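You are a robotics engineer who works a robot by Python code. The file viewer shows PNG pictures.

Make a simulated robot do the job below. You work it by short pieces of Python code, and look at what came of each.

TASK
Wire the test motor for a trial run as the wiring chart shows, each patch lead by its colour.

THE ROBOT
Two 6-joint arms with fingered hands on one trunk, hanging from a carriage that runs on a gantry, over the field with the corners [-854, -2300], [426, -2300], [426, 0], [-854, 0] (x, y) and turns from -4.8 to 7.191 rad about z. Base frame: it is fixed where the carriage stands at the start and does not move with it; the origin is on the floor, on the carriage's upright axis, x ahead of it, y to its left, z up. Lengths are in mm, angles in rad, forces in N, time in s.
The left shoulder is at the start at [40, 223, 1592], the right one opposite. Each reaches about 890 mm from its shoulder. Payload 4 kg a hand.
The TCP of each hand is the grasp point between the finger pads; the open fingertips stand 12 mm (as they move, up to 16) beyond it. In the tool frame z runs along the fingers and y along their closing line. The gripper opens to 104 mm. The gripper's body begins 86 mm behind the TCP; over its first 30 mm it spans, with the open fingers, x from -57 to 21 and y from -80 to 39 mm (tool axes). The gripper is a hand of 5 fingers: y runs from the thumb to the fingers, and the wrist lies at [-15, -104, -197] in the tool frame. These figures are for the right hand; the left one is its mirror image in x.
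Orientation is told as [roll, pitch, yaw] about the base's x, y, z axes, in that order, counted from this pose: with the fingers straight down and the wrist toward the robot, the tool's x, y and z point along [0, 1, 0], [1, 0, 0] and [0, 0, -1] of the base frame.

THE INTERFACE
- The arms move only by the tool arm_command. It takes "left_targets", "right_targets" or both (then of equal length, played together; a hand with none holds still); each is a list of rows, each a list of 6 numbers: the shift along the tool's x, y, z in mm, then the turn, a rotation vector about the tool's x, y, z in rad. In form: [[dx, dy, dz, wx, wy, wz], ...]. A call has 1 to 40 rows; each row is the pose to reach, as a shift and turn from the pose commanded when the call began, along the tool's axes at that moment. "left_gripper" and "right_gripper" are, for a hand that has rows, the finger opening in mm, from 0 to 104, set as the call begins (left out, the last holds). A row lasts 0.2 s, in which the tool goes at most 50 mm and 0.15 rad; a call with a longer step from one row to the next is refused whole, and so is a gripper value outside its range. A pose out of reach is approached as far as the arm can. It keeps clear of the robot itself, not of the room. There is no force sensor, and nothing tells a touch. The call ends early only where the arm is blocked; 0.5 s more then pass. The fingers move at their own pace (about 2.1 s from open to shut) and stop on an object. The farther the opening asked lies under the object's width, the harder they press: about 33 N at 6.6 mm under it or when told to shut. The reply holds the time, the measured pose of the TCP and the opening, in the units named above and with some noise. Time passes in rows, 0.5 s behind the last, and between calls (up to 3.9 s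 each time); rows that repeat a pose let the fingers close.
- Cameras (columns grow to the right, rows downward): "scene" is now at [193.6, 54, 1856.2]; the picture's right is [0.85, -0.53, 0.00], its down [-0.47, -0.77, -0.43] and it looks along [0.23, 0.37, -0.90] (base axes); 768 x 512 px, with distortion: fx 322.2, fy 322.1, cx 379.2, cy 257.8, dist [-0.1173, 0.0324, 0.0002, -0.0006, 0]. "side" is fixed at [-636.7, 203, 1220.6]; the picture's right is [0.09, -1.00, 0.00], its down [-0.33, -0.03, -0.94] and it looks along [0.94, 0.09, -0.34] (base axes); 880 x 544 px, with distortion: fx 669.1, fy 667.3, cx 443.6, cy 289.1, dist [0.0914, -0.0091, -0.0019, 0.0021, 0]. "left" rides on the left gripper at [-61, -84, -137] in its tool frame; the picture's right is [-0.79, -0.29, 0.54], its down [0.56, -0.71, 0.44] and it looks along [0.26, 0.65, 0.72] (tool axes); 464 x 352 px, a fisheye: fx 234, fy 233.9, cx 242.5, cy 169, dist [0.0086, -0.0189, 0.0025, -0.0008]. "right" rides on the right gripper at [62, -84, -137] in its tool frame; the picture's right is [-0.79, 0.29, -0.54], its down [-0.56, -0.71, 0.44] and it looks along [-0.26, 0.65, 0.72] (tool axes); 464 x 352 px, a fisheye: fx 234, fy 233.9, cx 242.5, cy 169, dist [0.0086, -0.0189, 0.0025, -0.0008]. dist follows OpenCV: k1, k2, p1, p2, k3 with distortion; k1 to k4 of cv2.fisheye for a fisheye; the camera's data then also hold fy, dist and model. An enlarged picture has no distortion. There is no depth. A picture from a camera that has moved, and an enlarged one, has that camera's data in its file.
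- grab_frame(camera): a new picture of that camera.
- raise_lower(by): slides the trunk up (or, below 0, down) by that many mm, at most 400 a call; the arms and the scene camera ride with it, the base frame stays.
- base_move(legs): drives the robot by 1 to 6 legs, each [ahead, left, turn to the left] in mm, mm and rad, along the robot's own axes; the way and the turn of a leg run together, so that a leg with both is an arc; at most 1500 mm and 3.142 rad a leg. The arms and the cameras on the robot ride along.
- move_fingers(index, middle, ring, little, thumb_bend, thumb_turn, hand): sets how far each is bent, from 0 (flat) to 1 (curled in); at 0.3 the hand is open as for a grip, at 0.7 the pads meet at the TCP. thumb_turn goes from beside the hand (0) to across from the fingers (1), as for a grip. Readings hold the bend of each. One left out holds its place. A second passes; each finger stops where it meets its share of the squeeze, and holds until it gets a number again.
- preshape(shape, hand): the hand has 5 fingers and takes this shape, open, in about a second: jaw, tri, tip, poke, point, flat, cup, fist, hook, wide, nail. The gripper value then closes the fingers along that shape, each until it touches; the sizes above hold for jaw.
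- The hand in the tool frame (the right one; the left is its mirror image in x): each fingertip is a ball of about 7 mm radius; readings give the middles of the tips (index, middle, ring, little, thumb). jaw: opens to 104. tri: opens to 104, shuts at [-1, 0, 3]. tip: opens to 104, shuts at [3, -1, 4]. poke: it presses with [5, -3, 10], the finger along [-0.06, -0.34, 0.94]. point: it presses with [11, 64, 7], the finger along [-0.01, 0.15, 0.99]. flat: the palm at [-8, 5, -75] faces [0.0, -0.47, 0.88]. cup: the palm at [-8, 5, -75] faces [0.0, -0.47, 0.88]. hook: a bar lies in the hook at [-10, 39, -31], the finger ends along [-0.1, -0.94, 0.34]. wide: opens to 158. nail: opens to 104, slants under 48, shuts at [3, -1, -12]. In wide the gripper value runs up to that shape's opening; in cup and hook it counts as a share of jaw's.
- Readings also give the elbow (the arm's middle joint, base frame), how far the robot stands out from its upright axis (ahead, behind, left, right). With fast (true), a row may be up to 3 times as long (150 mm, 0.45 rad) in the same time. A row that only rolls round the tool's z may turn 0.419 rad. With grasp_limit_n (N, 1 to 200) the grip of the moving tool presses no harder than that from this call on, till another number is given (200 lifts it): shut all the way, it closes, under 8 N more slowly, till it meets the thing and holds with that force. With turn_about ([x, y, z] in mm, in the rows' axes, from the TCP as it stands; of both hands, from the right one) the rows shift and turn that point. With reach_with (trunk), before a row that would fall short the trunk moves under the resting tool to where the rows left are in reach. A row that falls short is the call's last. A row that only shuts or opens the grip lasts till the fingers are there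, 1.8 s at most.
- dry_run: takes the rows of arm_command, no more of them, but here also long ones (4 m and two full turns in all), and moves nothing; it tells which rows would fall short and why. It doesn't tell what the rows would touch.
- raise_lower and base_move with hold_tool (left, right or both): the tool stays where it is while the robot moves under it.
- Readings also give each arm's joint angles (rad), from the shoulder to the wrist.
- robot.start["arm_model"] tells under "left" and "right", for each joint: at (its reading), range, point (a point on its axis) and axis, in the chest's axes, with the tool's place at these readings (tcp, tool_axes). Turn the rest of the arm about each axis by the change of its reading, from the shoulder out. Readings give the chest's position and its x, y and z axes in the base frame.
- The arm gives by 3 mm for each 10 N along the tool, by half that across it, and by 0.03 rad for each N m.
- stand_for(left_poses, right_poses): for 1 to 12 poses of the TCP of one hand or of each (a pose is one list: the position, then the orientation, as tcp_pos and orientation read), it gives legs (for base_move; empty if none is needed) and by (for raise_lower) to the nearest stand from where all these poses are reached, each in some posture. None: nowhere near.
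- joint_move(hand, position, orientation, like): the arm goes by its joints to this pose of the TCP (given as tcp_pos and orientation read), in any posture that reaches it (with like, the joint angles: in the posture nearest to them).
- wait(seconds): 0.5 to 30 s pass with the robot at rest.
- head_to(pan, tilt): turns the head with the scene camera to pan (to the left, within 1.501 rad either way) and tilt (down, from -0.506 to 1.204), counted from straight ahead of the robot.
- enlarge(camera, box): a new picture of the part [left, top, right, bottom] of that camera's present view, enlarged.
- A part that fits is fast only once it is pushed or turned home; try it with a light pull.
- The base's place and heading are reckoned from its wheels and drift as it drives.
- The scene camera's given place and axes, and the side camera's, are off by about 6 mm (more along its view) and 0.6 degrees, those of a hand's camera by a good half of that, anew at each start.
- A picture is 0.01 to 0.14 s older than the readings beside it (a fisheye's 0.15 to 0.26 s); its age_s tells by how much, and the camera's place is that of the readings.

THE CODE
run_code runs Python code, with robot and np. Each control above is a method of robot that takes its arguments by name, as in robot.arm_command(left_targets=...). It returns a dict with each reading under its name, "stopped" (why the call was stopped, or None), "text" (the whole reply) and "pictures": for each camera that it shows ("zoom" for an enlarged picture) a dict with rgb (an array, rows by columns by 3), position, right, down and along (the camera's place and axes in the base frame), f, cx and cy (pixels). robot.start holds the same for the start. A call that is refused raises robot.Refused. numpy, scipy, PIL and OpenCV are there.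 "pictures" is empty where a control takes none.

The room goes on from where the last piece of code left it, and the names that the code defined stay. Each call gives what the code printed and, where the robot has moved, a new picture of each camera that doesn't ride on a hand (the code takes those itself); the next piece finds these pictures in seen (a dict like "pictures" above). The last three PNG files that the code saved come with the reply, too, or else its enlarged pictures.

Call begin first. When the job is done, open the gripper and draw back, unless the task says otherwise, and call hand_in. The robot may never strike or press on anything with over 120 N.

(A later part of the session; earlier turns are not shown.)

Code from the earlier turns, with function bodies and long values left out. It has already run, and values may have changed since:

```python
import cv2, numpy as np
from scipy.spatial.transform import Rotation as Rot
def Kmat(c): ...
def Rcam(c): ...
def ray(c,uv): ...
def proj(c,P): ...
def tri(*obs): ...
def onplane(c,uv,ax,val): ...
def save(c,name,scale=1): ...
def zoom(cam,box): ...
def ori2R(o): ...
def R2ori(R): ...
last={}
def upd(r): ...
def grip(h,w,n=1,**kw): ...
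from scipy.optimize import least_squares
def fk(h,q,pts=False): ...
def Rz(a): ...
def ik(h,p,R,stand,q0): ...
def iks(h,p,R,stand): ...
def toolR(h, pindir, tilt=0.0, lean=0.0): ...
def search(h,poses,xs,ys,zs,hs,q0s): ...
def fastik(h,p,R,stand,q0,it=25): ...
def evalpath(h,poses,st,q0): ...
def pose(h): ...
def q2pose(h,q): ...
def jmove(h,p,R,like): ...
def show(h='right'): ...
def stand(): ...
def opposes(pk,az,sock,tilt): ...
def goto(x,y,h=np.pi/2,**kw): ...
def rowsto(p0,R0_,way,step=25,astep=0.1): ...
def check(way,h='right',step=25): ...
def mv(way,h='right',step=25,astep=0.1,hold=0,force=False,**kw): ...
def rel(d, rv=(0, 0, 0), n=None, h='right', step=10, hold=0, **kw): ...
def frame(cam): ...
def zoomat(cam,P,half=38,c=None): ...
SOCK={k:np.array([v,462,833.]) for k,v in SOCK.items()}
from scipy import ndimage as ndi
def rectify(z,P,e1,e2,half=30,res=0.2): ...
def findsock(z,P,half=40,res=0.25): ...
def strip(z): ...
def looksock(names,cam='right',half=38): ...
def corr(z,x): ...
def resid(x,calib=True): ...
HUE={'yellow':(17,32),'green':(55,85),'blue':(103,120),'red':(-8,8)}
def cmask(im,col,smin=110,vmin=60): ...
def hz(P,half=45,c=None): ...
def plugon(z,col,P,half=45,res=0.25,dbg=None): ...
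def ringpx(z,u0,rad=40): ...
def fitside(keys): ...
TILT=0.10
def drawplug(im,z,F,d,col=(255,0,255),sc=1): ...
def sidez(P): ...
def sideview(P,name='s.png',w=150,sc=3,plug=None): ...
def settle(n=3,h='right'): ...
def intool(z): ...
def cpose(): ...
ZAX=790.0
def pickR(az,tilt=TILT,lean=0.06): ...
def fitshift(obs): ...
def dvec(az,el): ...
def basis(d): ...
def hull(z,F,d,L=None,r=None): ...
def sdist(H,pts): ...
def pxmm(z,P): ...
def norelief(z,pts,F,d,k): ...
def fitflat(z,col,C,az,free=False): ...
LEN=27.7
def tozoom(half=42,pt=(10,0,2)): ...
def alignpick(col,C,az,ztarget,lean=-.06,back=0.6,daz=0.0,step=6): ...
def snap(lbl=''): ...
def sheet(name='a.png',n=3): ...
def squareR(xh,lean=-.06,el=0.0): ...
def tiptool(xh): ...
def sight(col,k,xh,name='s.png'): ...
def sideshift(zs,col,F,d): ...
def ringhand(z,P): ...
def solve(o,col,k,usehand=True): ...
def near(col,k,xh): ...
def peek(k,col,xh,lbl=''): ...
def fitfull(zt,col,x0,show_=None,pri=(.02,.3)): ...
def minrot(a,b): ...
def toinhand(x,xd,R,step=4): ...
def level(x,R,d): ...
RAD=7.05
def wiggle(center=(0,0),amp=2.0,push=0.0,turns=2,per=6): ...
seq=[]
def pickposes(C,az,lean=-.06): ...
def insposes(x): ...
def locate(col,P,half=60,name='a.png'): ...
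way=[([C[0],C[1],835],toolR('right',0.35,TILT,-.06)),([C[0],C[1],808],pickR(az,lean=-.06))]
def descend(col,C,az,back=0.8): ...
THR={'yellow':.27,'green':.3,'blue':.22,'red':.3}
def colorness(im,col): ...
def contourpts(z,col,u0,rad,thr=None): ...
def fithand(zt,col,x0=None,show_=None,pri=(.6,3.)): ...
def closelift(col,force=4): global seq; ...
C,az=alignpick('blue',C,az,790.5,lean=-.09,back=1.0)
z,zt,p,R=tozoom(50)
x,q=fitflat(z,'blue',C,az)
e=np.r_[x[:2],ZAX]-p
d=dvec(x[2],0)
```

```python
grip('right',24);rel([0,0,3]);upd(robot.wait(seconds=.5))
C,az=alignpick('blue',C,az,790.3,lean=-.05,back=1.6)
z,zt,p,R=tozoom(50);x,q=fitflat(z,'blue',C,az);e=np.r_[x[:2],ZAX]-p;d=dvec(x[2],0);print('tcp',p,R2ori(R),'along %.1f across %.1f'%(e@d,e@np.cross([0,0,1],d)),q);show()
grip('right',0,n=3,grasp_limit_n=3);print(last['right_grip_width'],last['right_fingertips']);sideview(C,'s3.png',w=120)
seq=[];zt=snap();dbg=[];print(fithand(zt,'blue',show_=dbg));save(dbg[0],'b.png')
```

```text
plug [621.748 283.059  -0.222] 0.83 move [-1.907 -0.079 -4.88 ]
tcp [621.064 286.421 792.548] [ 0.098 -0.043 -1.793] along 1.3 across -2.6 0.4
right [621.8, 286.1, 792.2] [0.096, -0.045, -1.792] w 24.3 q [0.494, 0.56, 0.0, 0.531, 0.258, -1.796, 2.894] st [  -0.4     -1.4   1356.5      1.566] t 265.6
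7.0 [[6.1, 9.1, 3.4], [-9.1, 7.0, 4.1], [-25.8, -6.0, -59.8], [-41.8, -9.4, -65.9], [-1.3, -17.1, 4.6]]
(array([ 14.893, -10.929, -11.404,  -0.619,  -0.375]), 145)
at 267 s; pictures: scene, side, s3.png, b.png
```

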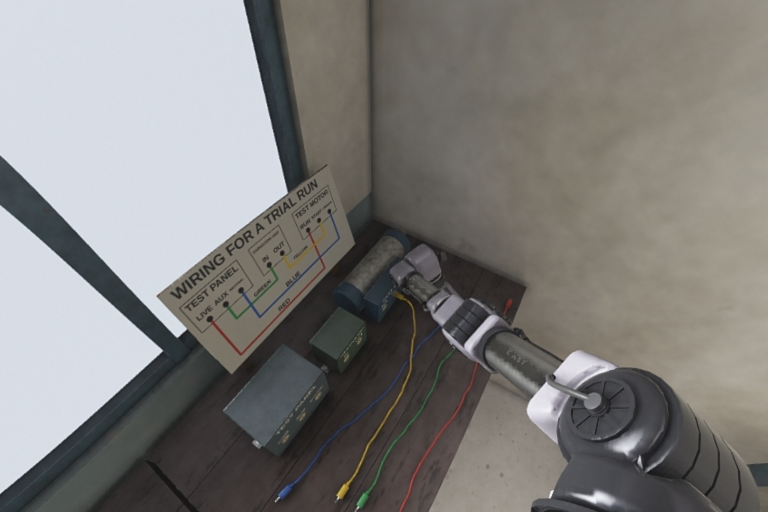

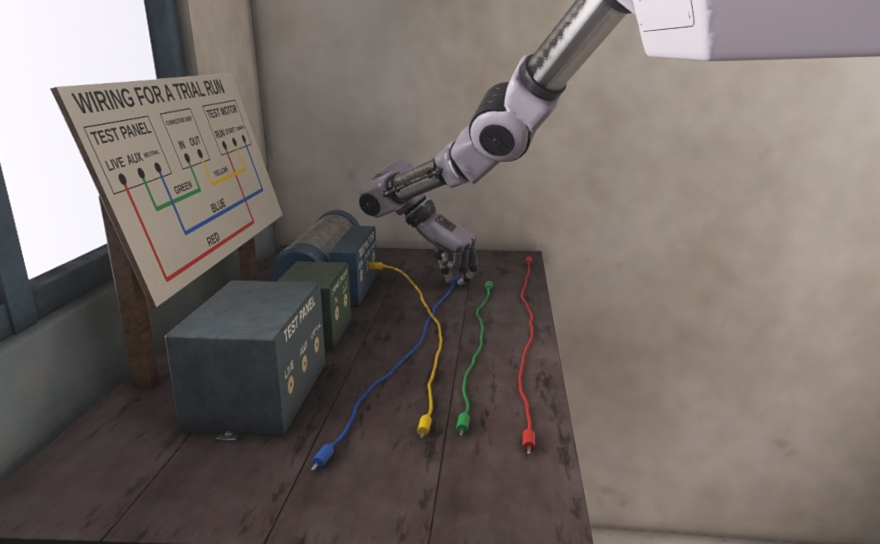

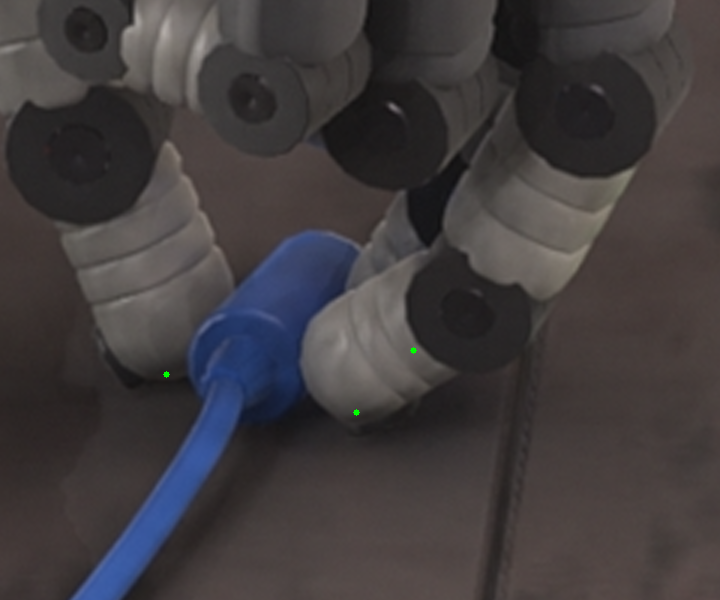

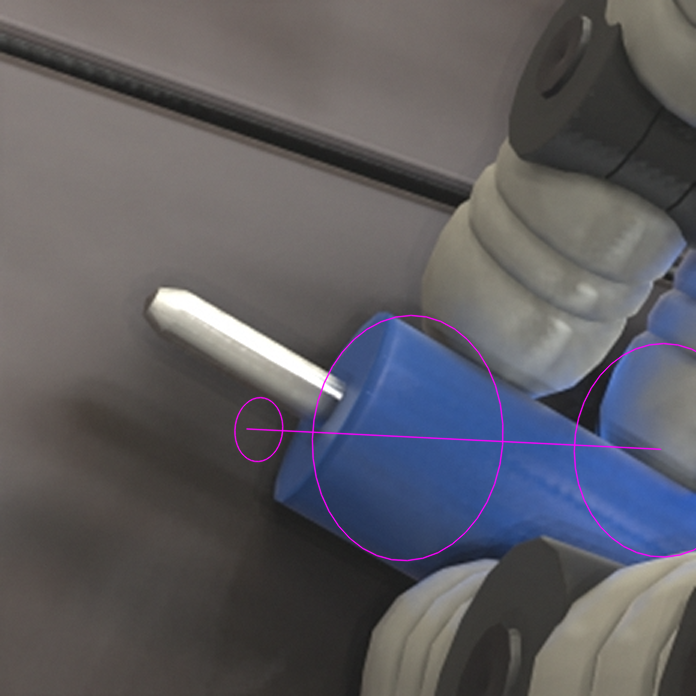

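```python
grip('right',0,n=1,grasp_limit_n=4);rel([0,0,11],step=3);upd(robot.wait(seconds=1));zt=snap('lift');print(last['right_grip_width'],last['right_fingertips'])
upd(robot.wait(seconds=3));zt=snap('wait');print(last['right_grip_width'],last['right_fingertips'])
pts=contourpts(zt,'blue',proj(zt,[6,0,5]),200);im=zt['rgb'].copy();im[np.round(pts[:,1]).astype(int).clip(0,463),np.round(pts[:,0]).astype(int).clip(0,463)]=(255,255,0);seq.append(im);sheet(n=2);sideview(C,'s3.png',w=120);
```

```text
4.9 [[5.9, 8.5, 3.9], [-9.8, 8.2, 4.2], [-26.9, -6.3, -61.8], [-42.5, -9.1, -69.1], [0.5, -16.2, 3.8]]
6.0 [[5.6, 9.1, 3.1], [-9.8, 8.2, 4.2], [-26.9, -6.3, -61.8], [-42.5, -9.1, -69.1], [-0.8, -15.5, 4.0]]
at 273 s; pictures: scene, side, a.png, s3.png
```

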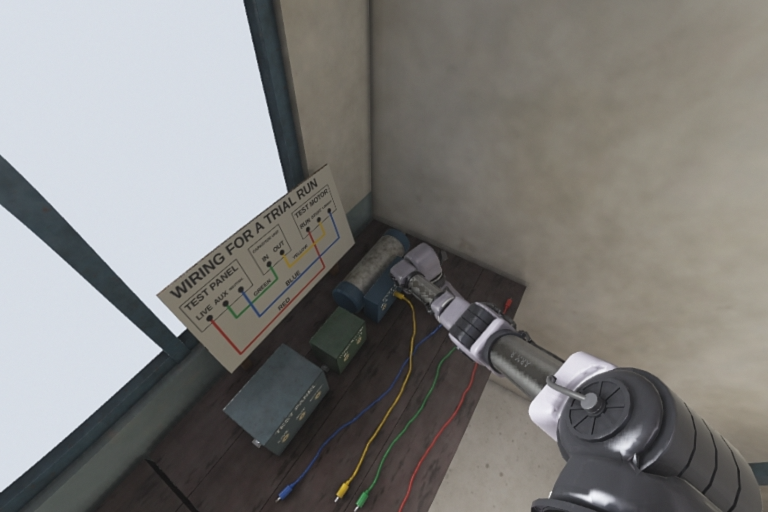

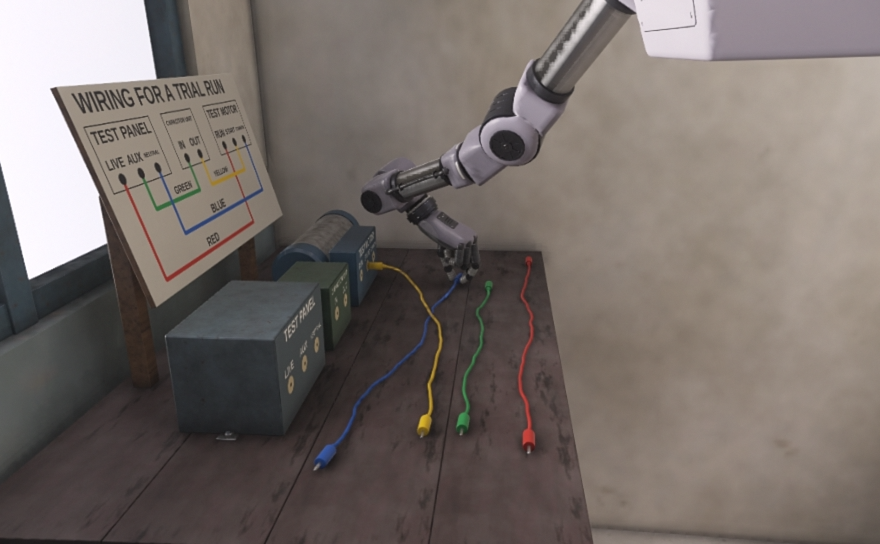

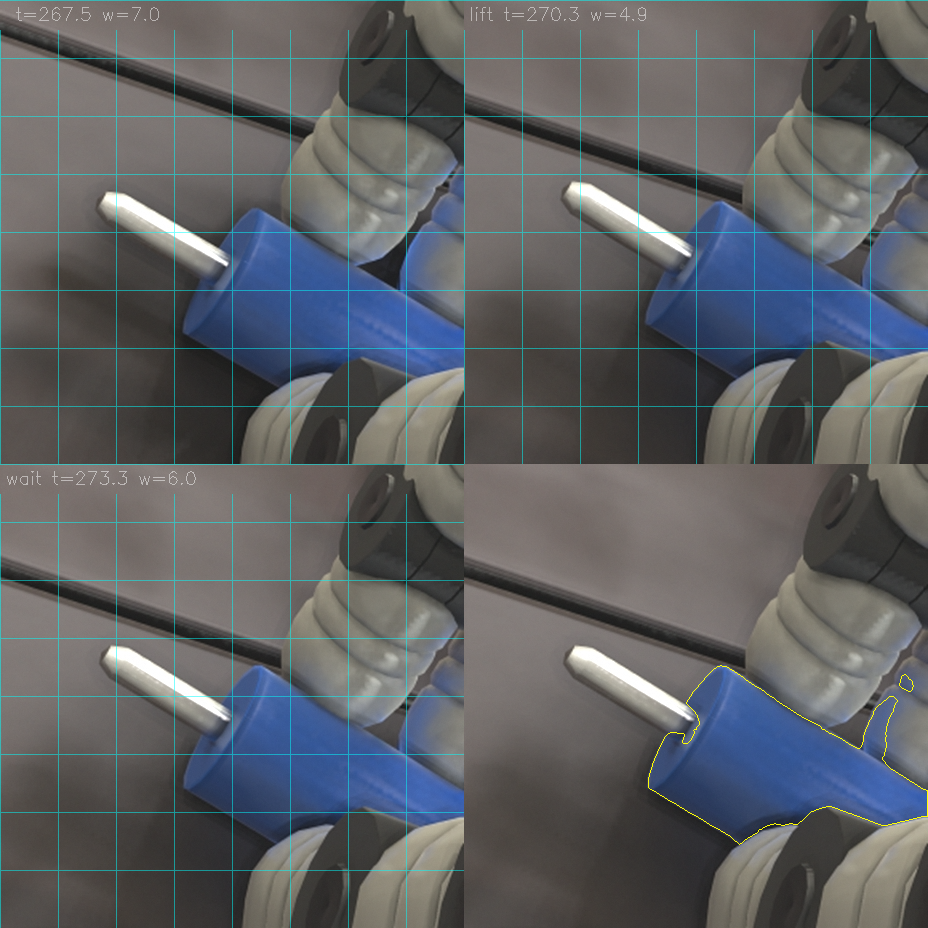

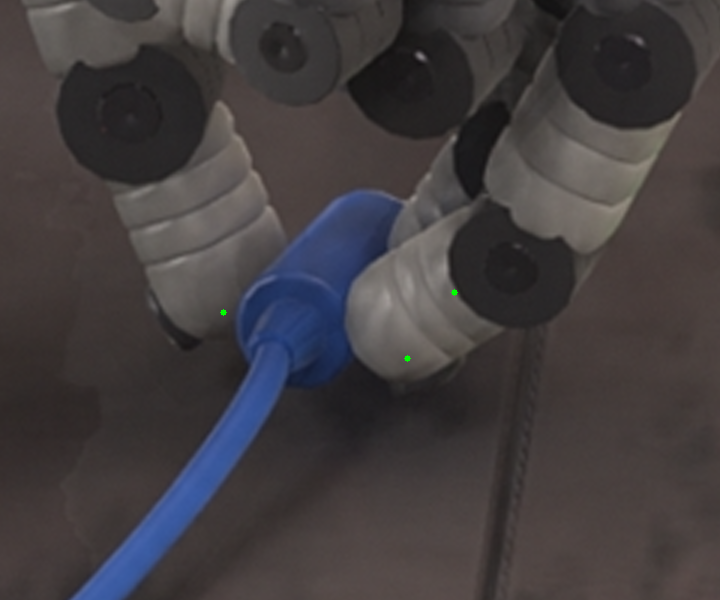

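```python
def fithand(zt,col,x0=None,show_=None,sz=2.0,sel=.05):
    xp=np.array([14.,-.8,6.,0.04,0.11]) if x0 is None else np.array(x0,float)
    k=pxmm(zt,xp[:3]);pts0=contourpts(zt,col,proj(zt,xp[:3]-[6,0,0]),20*k)
    def sel_(x,band):
        d=dvec(x[3],x[4]);a,b=proj(zt,[x[:3],x[:3]-LEN*d]);e=(b-a)/np.linalg.norm(b-a);s=(pts0-a)@e;l=np.abs((pts0-a)@[-e[1],e[0]])
        return pts0[~((s<3*k)&(l<2.8*k))&(s<17*k)&(np.abs(sdist(hull(zt,x[:3],d),pts0))<band*k)]
    best=(-1,None);u0=proj(zt,xp[:3]);Jx=proj(zt,xp[:3]+[1,0,0])-u0;Jy=proj(zt,xp[:3]+[0,1,0])-u0
    for a in (-.1,-.05,0,.05,.1):
        H=hull(zt,xp[:3],dvec(xp[3]+a,xp[4]));pp=pts0[::3];pp=pp[(pp-u0)@(-Jx/np.linalg.norm(Jx))<15*k]
        for dx in np.arange(-4,4.1,.5):
            for dy in np.arange(-6,6.1,.5):
                sc=np.exp(-(sdist(H,pp-dx*Jx-dy*Jy)/k/.35)**2).sum()
                if sc>best[0]: best=(sc,xp+[dx,dy,0,a,0])
    x=best[1]
    def f(x): return np.r_[sdist(hull(zt,x[:3],dvec(x[3],x[4])),pts)/k,(x[2]-xp[2])/sz*.25,(x[4]-xp[4])/sel*.12]
    for sc in (.3,.15):
        pts=sel_(x,3*sc);x=least_squares(f,x,loss='soft_l1',f_scale=sc,x_scale=[1,1,1,.05,.05]).x
    if show_ is not None:
        im=cv2.resize(zt['rgb'],None,fx=1.5,fy=1.5,interpolation=cv2.INTER_CUBIC);drawplug(im,zt,x[:3],dvec(x[3],x[4]),sc=1.5);show_.append(im)
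    return x,int((np.abs(f(x))<.15).sum())
dbg=[];xh,n=fithand(zt,'blue',show_=dbg);print(xh,n)
def carry(col,pts,xh):
    for p,a in pts:
        mv([(p,toolR('right',a,TILT,-.06))],step=12,astep=.09);zt=snap('az%.1f'%a)
        if last['right_grip_width']<3.0: print('LOST?');return None
        xh,n=fithand(zt,col);print(xh,n,last['right_grip_width'])
    return xh
seq=[];xh=carry('blue',[([625,295,803],.3),([630,320,805],.9),([637,350,808],np.pi/2)],xh);sheet();save(dbg[0],'b.png')
```

```text
[12.874  0.94   9.74   0.037  0.074] 315
[12.639  1.317 10.464  0.032  0.079] 300 6.0
[12.396  1.692 11.145  0.038  0.074] 318 6.0
[12.45   1.841 11.309  0.063  0.115] 325 6.1
at 279 s; pictures: scene, side, a.png, b.png
```

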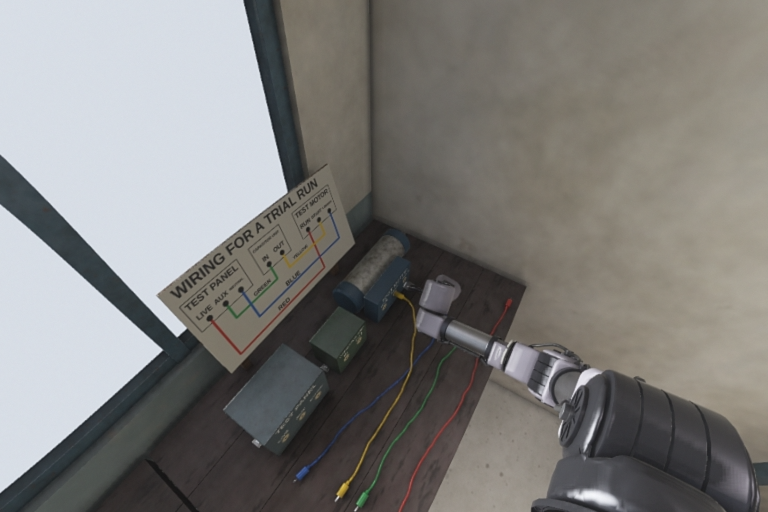

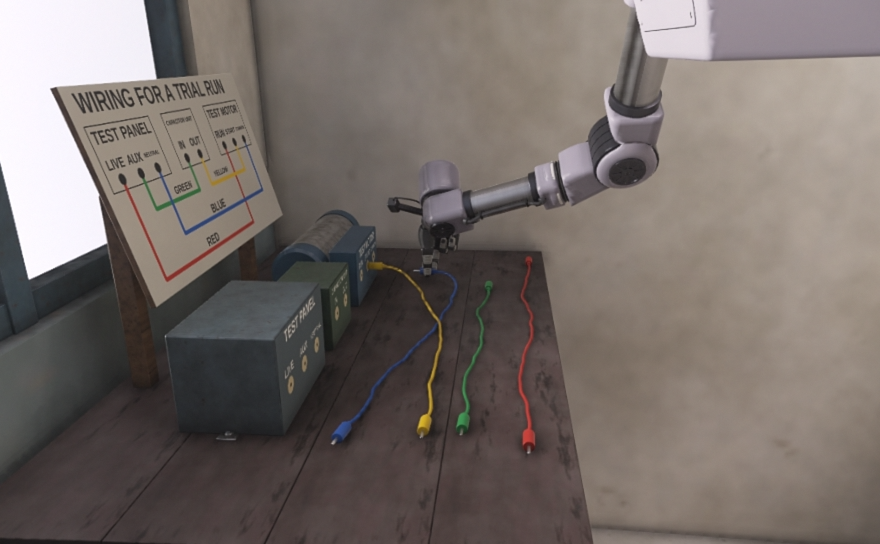

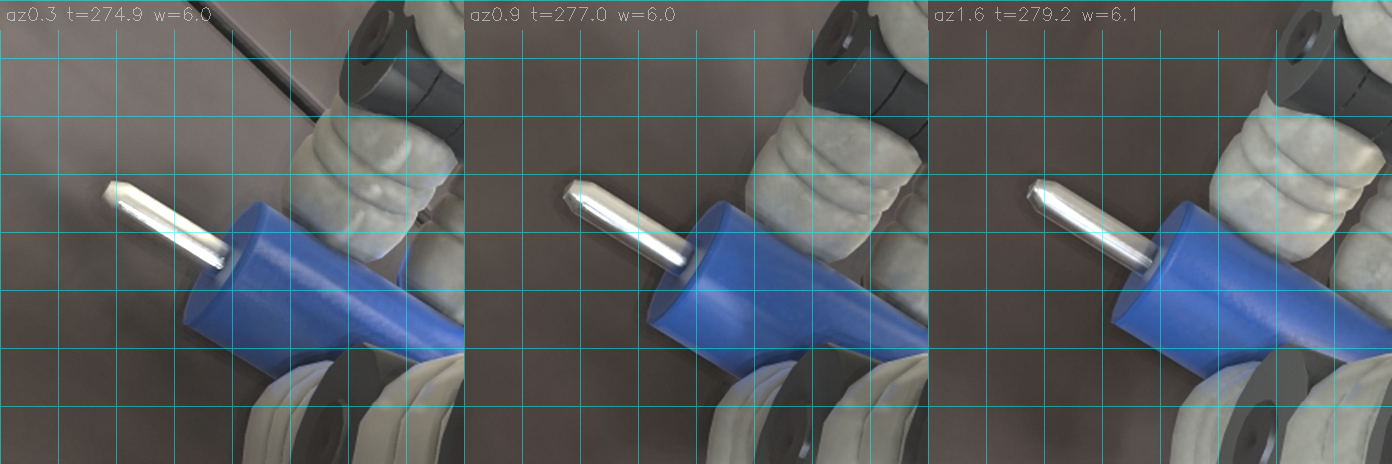

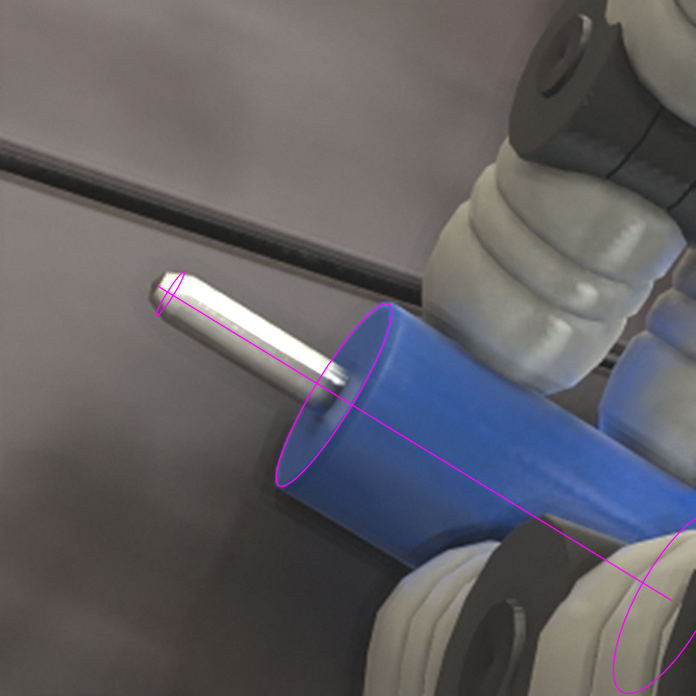

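```python
RADS={'yellow':7.05,'blue':6.88,'green':6.95,'red':6.95};RAD=RADS['blue']
xh,n=fithand(zt,'blue');print(xh,n)
def standoff(col,k,xh,dist=45):
    Ri=squareR(xh);T=SOCK[k]+[1.5,-dist,-3];mv([(T-Ri@tiptool(xh),Ri)],step=12);upd(robot.wait(seconds=.5))
    o=sight(col,k,xh);return solve(o,col,k)
o=standoff('blue','COM',xh)
```

```text
[14.067 -1.054  6.212  0.038  0.076] 315
in hand [13.689 -0.129  7.651  0.056  0.083] 329 w 5.7 tip [639.495 413.489 832.556] dir [ 0.024  1.    -0.002] t 280.9
side shift [ 0.138 -3.43 ] 51 tip [637.127 413.457 836.627] [0.6, 0.6] side dz 1.97 gap 45.62
sock [636.597 459.097 834.821] [0.7, 0.7] area ratio 0.89 S-T [-0.53  45.641 -1.806]
at 281 s; pictures: scene, side, s.png, b.png
```

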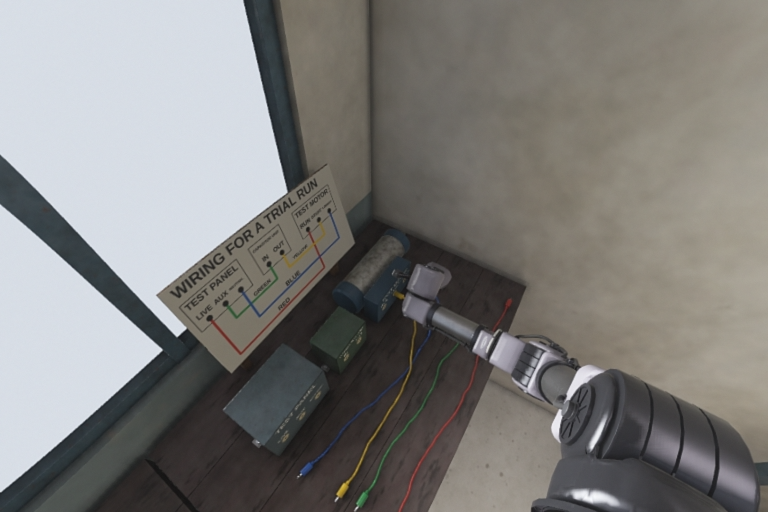

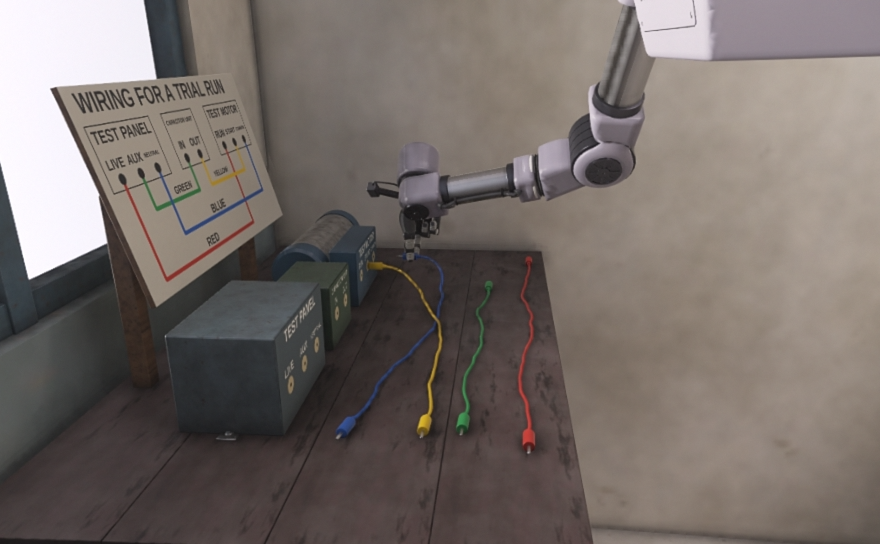

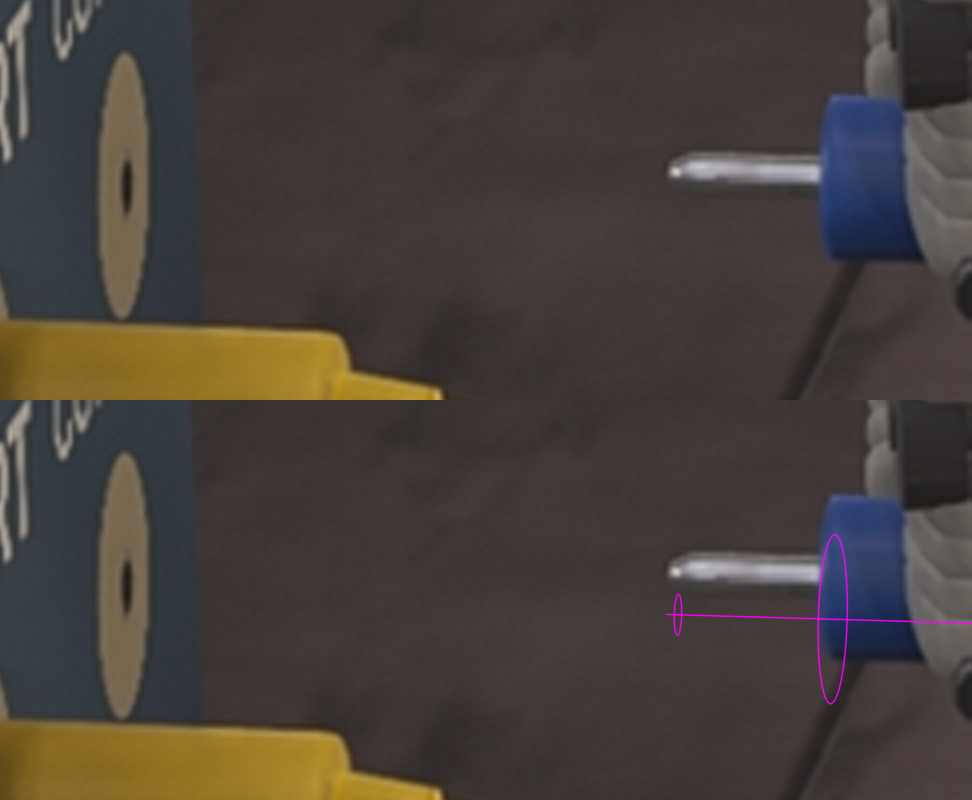

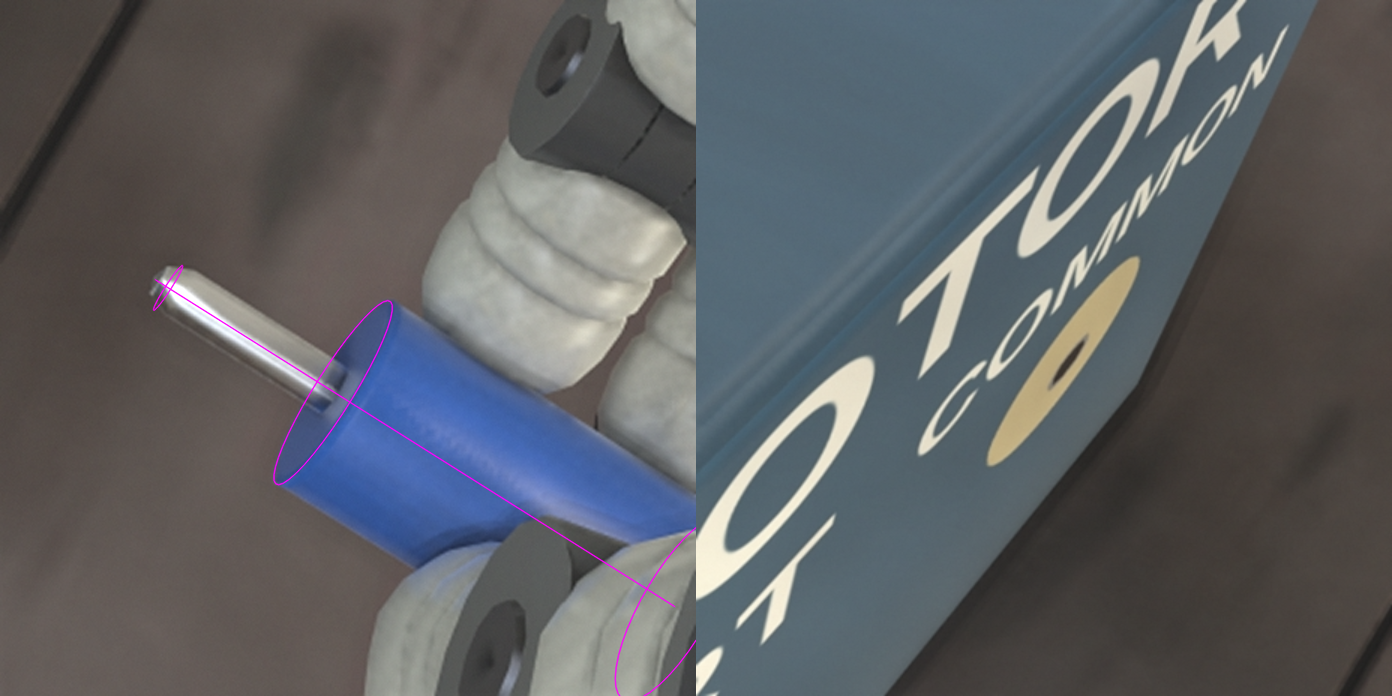

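```python
def approach(col,k,o,d2=36):
    e=o['S']-o['Tt'];SOCK[k]=o['S'];rel([e[0],e[1]-d2,e[2]],step=5);upd(robot.wait(seconds=.5))
    o=sight(col,k,o['xh']);o=solve(o,col,k);e=o['S']-o['Tt']
    if abs(e[0])>3 or abs(e[2])>3 or not d2-4<e[1]<d2+4: print('check');return o
    rel([e[0],e[1]-2.5,e[2]],step=6);upd(robot.wait(seconds=.5));seq.clear();o['pk']=peek(k,col,o['xh'],'near');sheet(n=1);return o
o=approach('blue','COM',o)
```

```text
in hand [13.664 -0.136  7.654  0.054  0.082] 329 w 5.7 tip [638.362 421.919 830.535] dir [ 0.018  1.    -0.002] t 282.2
side shift [-0.389 -2.749] 51 tip [636.283 422.127 833.926] [0.3, 0.3] side dz -0.99 gap 36.43
sock [636.05  458.713 834.95 ] [0.5, 0.5] area ratio 0.86 S-T [-0.233 36.586  1.024]
near face gap 16.5  face dz -1.00 53 w 6.2 tcp [639.183 427.812 835.31 ] t 284.3
at 284 s; pictures: scene, side, s.png, b.png, a.png
```

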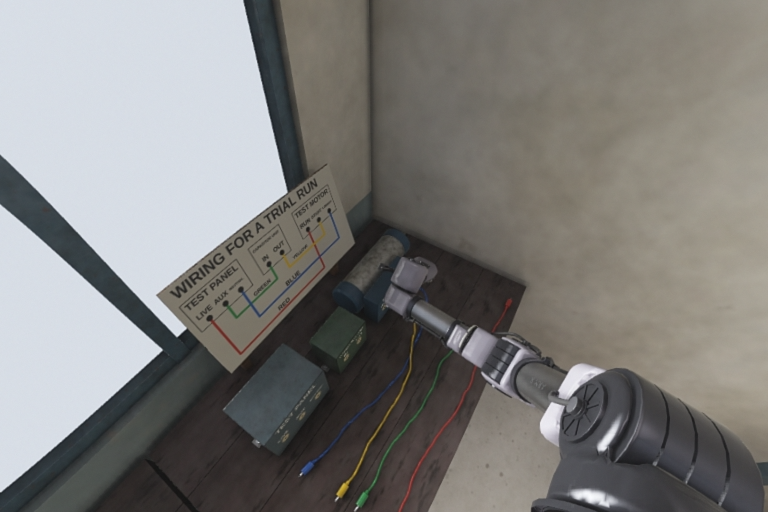

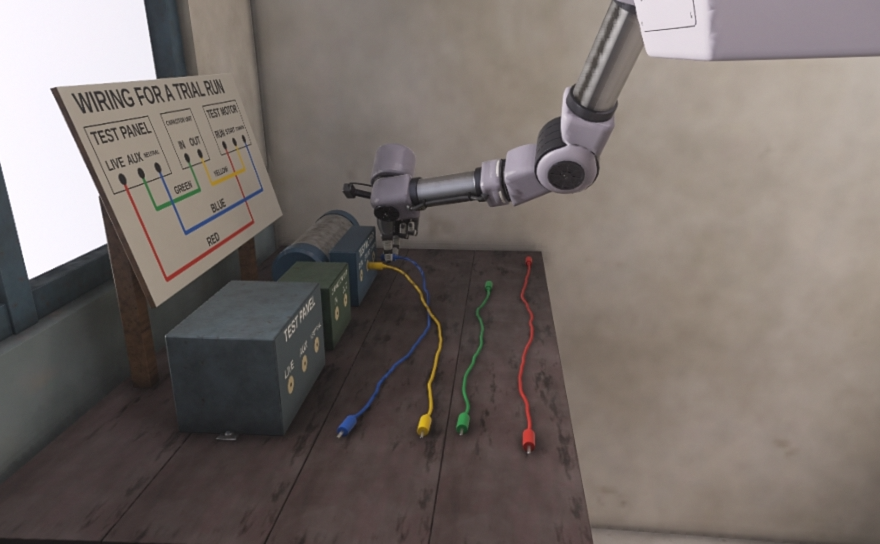

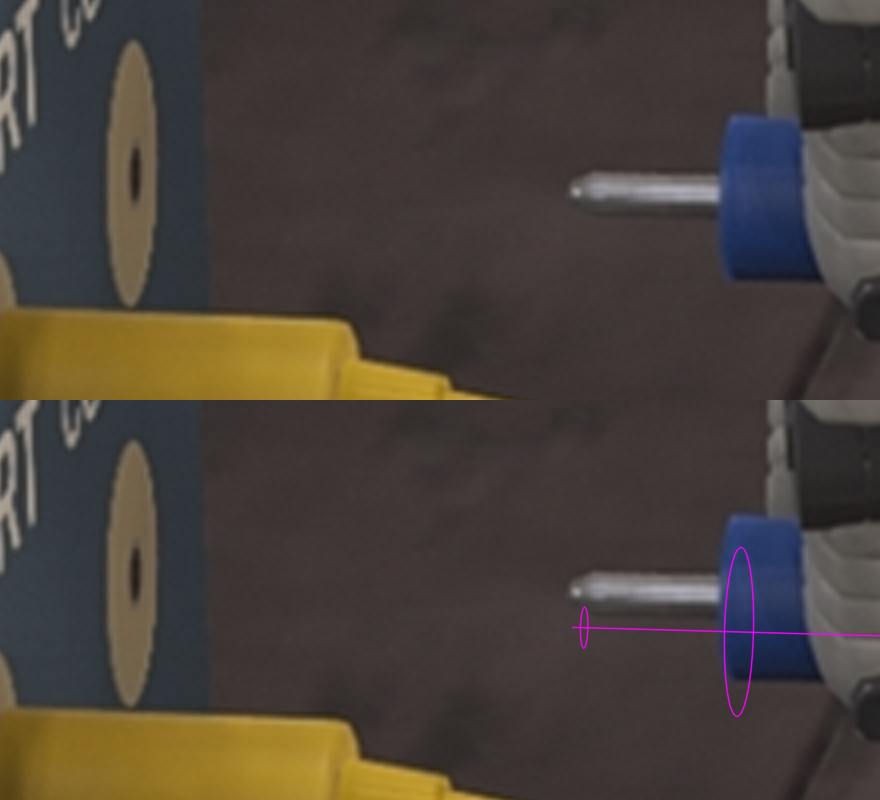

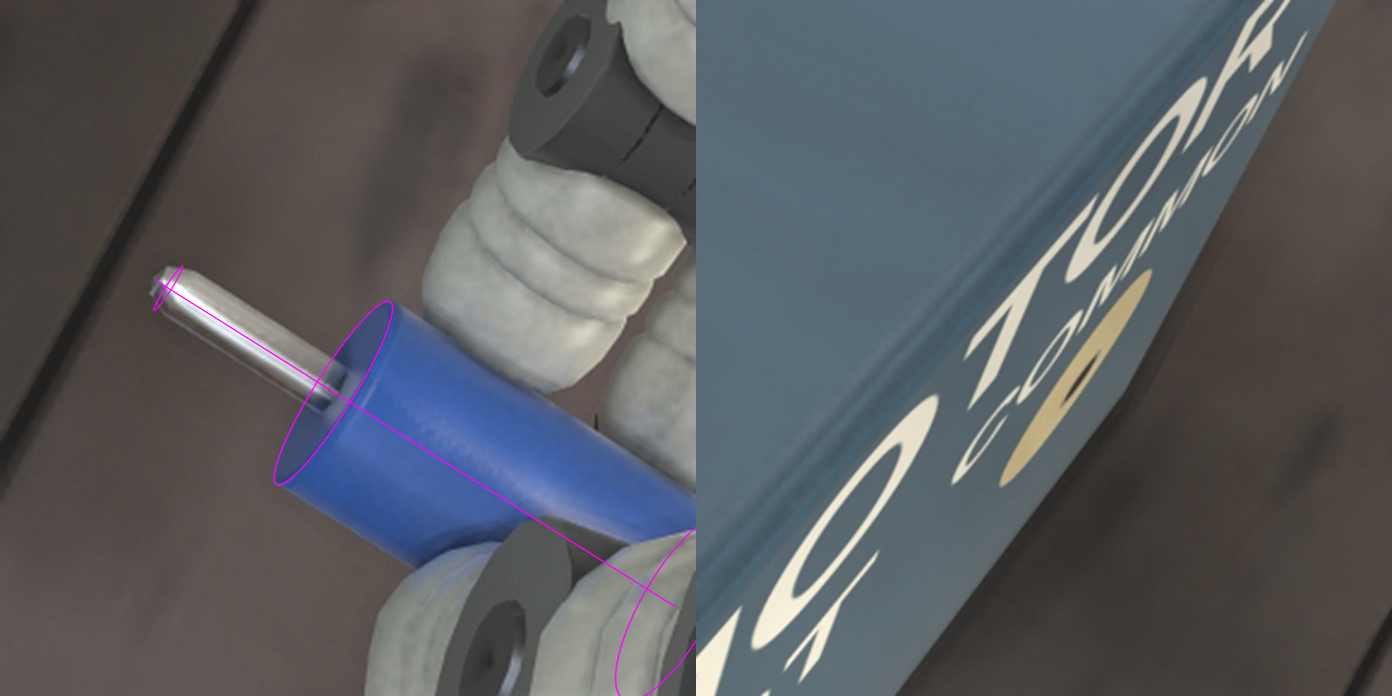

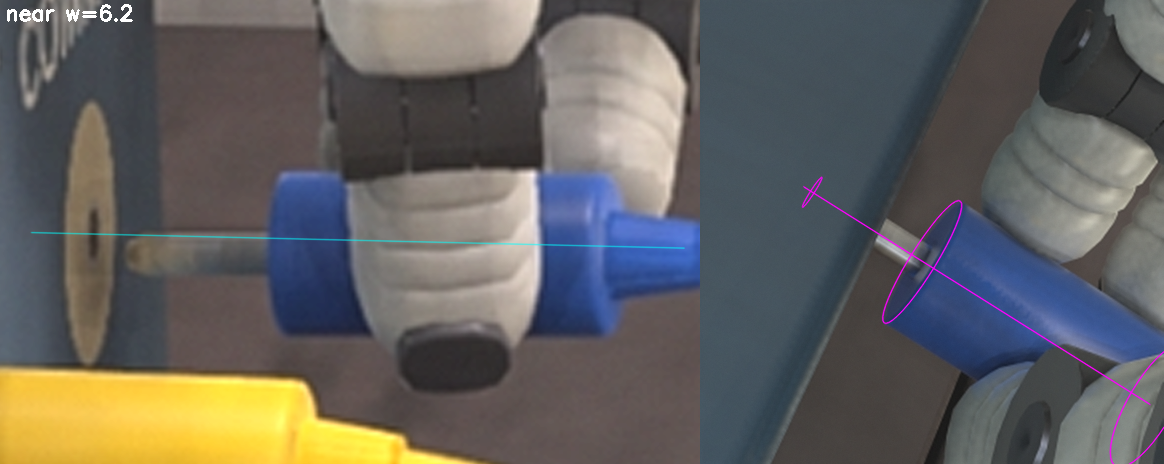

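```python
seq=[];rel([0,0.5,1.8]);upd(robot.wait(seconds=.5));g,dz=peek('COM','blue',o['xh'],'adj')
if abs(dz-0.3)<0.8:
    rel([0,g-10.2,0],step=2);g,dz=peek('COM','blue',o['xh'],'in')
sheet(n=1)
```

```text
adj face gap 15.5  face dz 0.83 53 w 6.2 tcp [638.662 427.409 838.754] t 285.3
in face gap 11.5  face dz 0.64 54 w 6.5 tcp [637.553 432.851 839.39 ] t 286.3
at 286 s; pictures: scene, side, a.png
```

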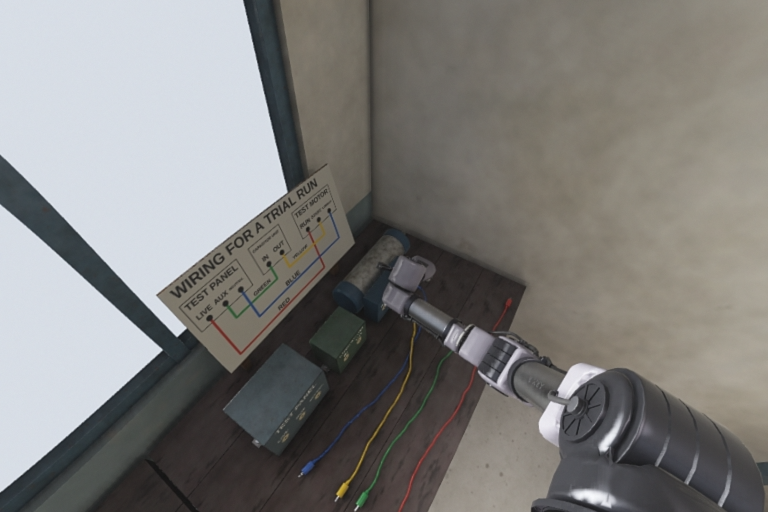

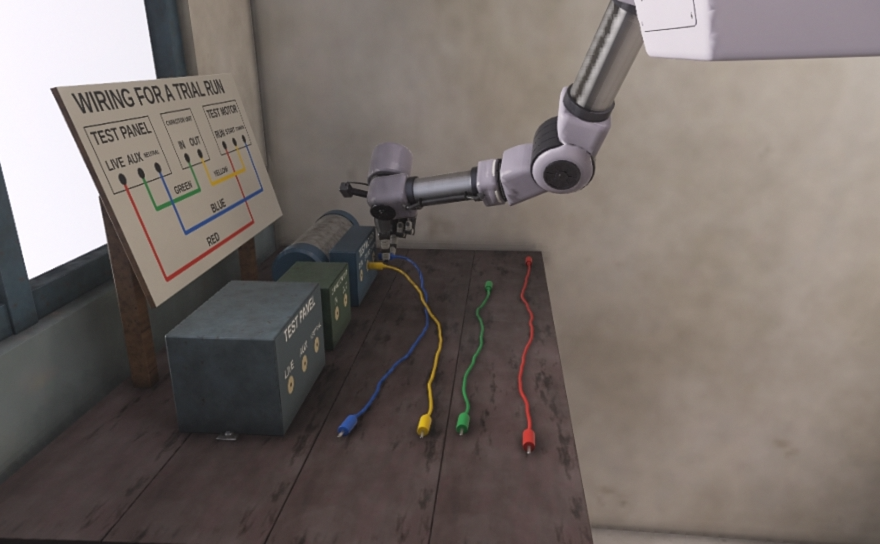

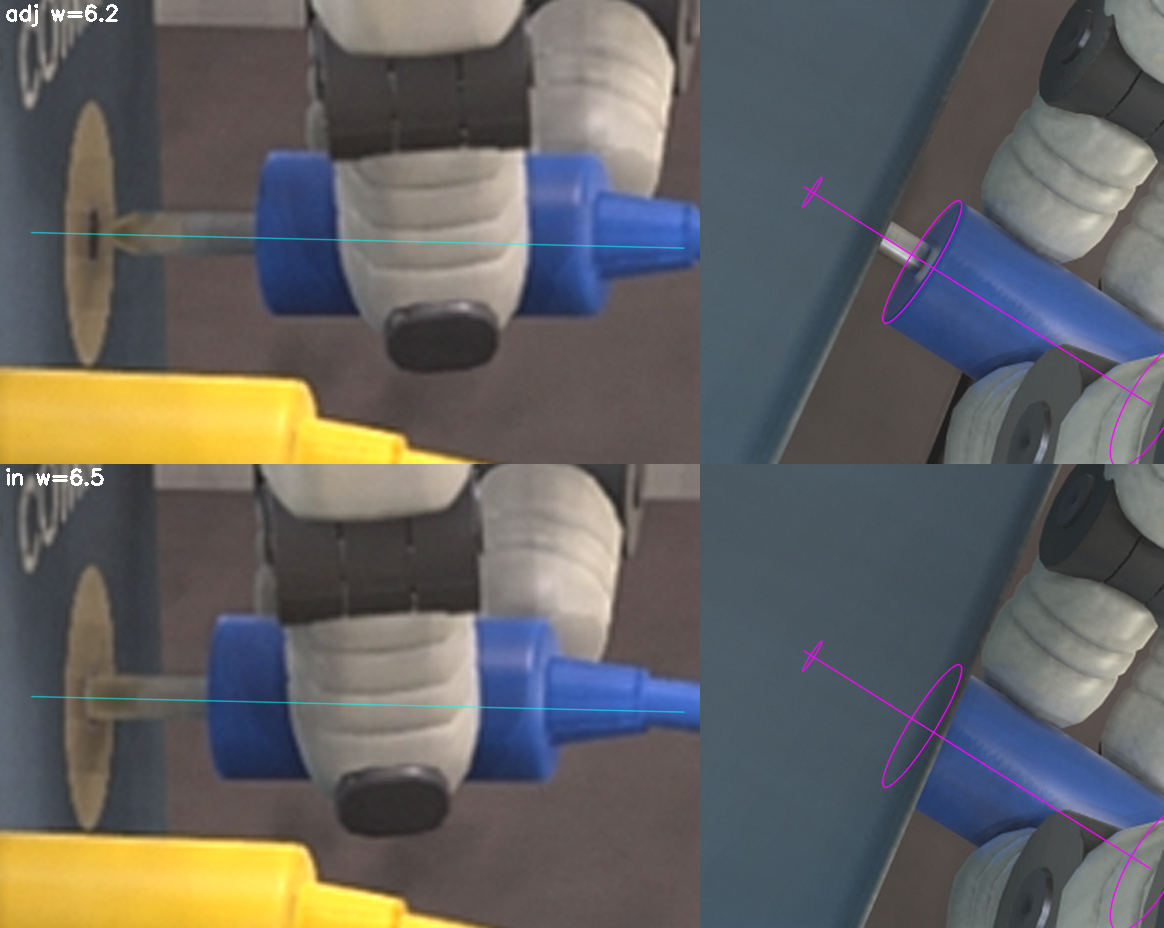

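```python
seq=[];rel([-0.4,2.5,0],step=1.3);g,dz=peek('COM','blue',o['xh'],'+2.5')
if g>9.8: wiggle((0,0),0.8,1.8,turns=1);g,dz=peek('COM','blue',o['xh'],'wig')
sheet(n=1)
```

```text
+2.5 face gap 11.1  face dz 0.36 54 w 6.5 tcp [637.351 433.99  836.897] t 287.0
wig face gap 9.4  face dz -0.33 60 w 5.8 tcp [637.969 436.397 839.136] t 288.7
at 289 s; pictures: scene, side, a.png
```

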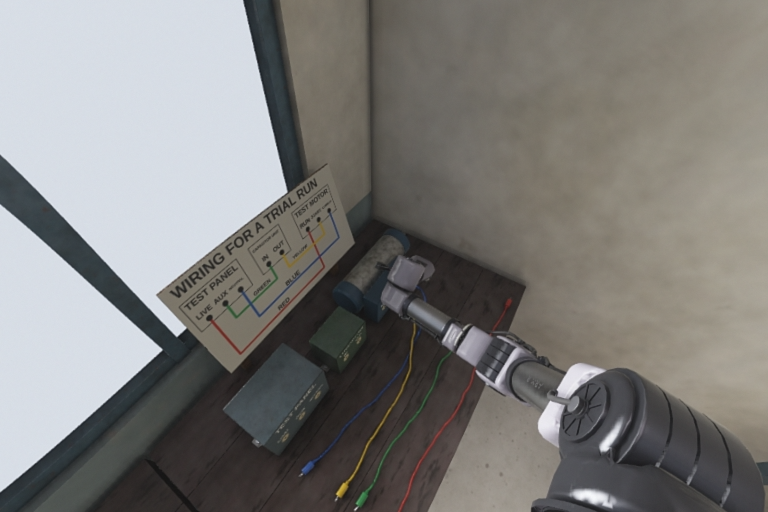

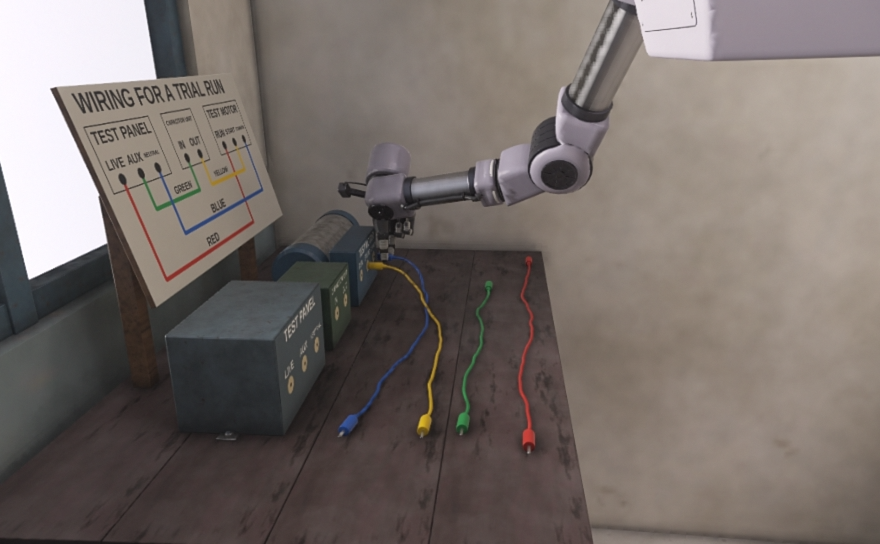

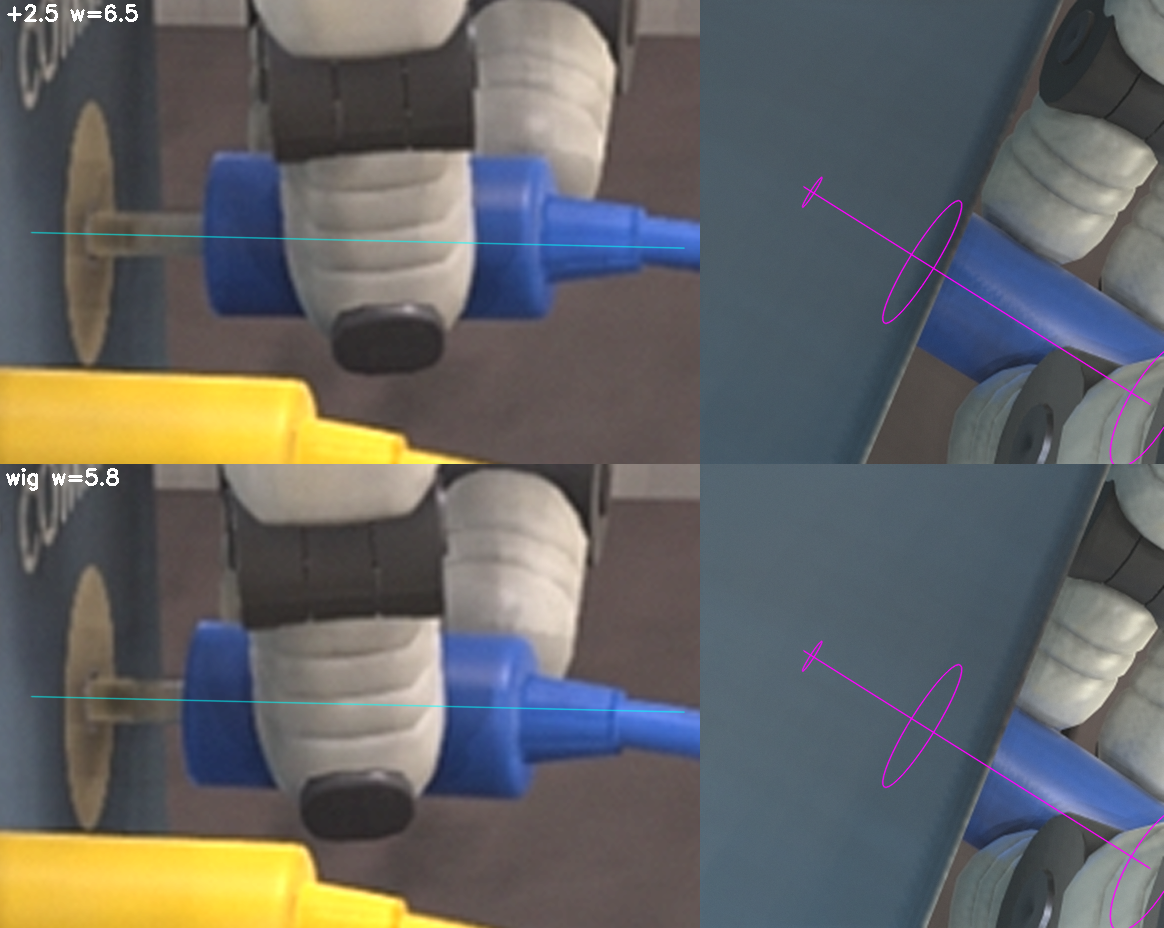

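```python
def fitz(zt,col,x0,show_=None): return fitfull(zt,col,x0,show_,pri=(3.,10.))
def reopen(col,k,dy=-4.0,dz=-4.6,dx=0.0,tilt=0.25):
    grip('right',28);upd(robot.wait(seconds=.5));p,R=cpose();Rd=toolR('right',np.pi/2-0.01,tilt,0.0)
    rel([dx,dy,dz],Rot.from_matrix(Rd@R.T).as_rotvec(),n=4);upd(robot.wait(seconds=.5));return hang(col,k)
def hang(col,k,zc=2.0):
    dbg=[];zh,zt,p,R=tozoom(42,(6,0,4));d=R.T@dvec(np.pi/2,.07);az_,el_=np.arctan2(d[1],d[0]),np.arcsin(d[2])
    x,n=fitz(zt,col,[15,-1,zc+15*d[2],az_,el_],dbg);print('hang',x,n,'dir',R@dvec(x[3],x[4]));save(dbg[0],'b.png',1.3);seq.clear();peek(k,col,x,'open');sheet(n=1);return x,R
x,R=reopen('blue','COM')
```

```text
hang [14.163 -1.39   7.178  0.045  0.17 ] 364 dir [0.052 0.996 0.073]
open face gap 9.4  face dz -0.84 60 w 28.5 tcp [638.821 432.783 833.382] t 292.3
at 292 s; pictures: scene, side, b.png, a.png
```

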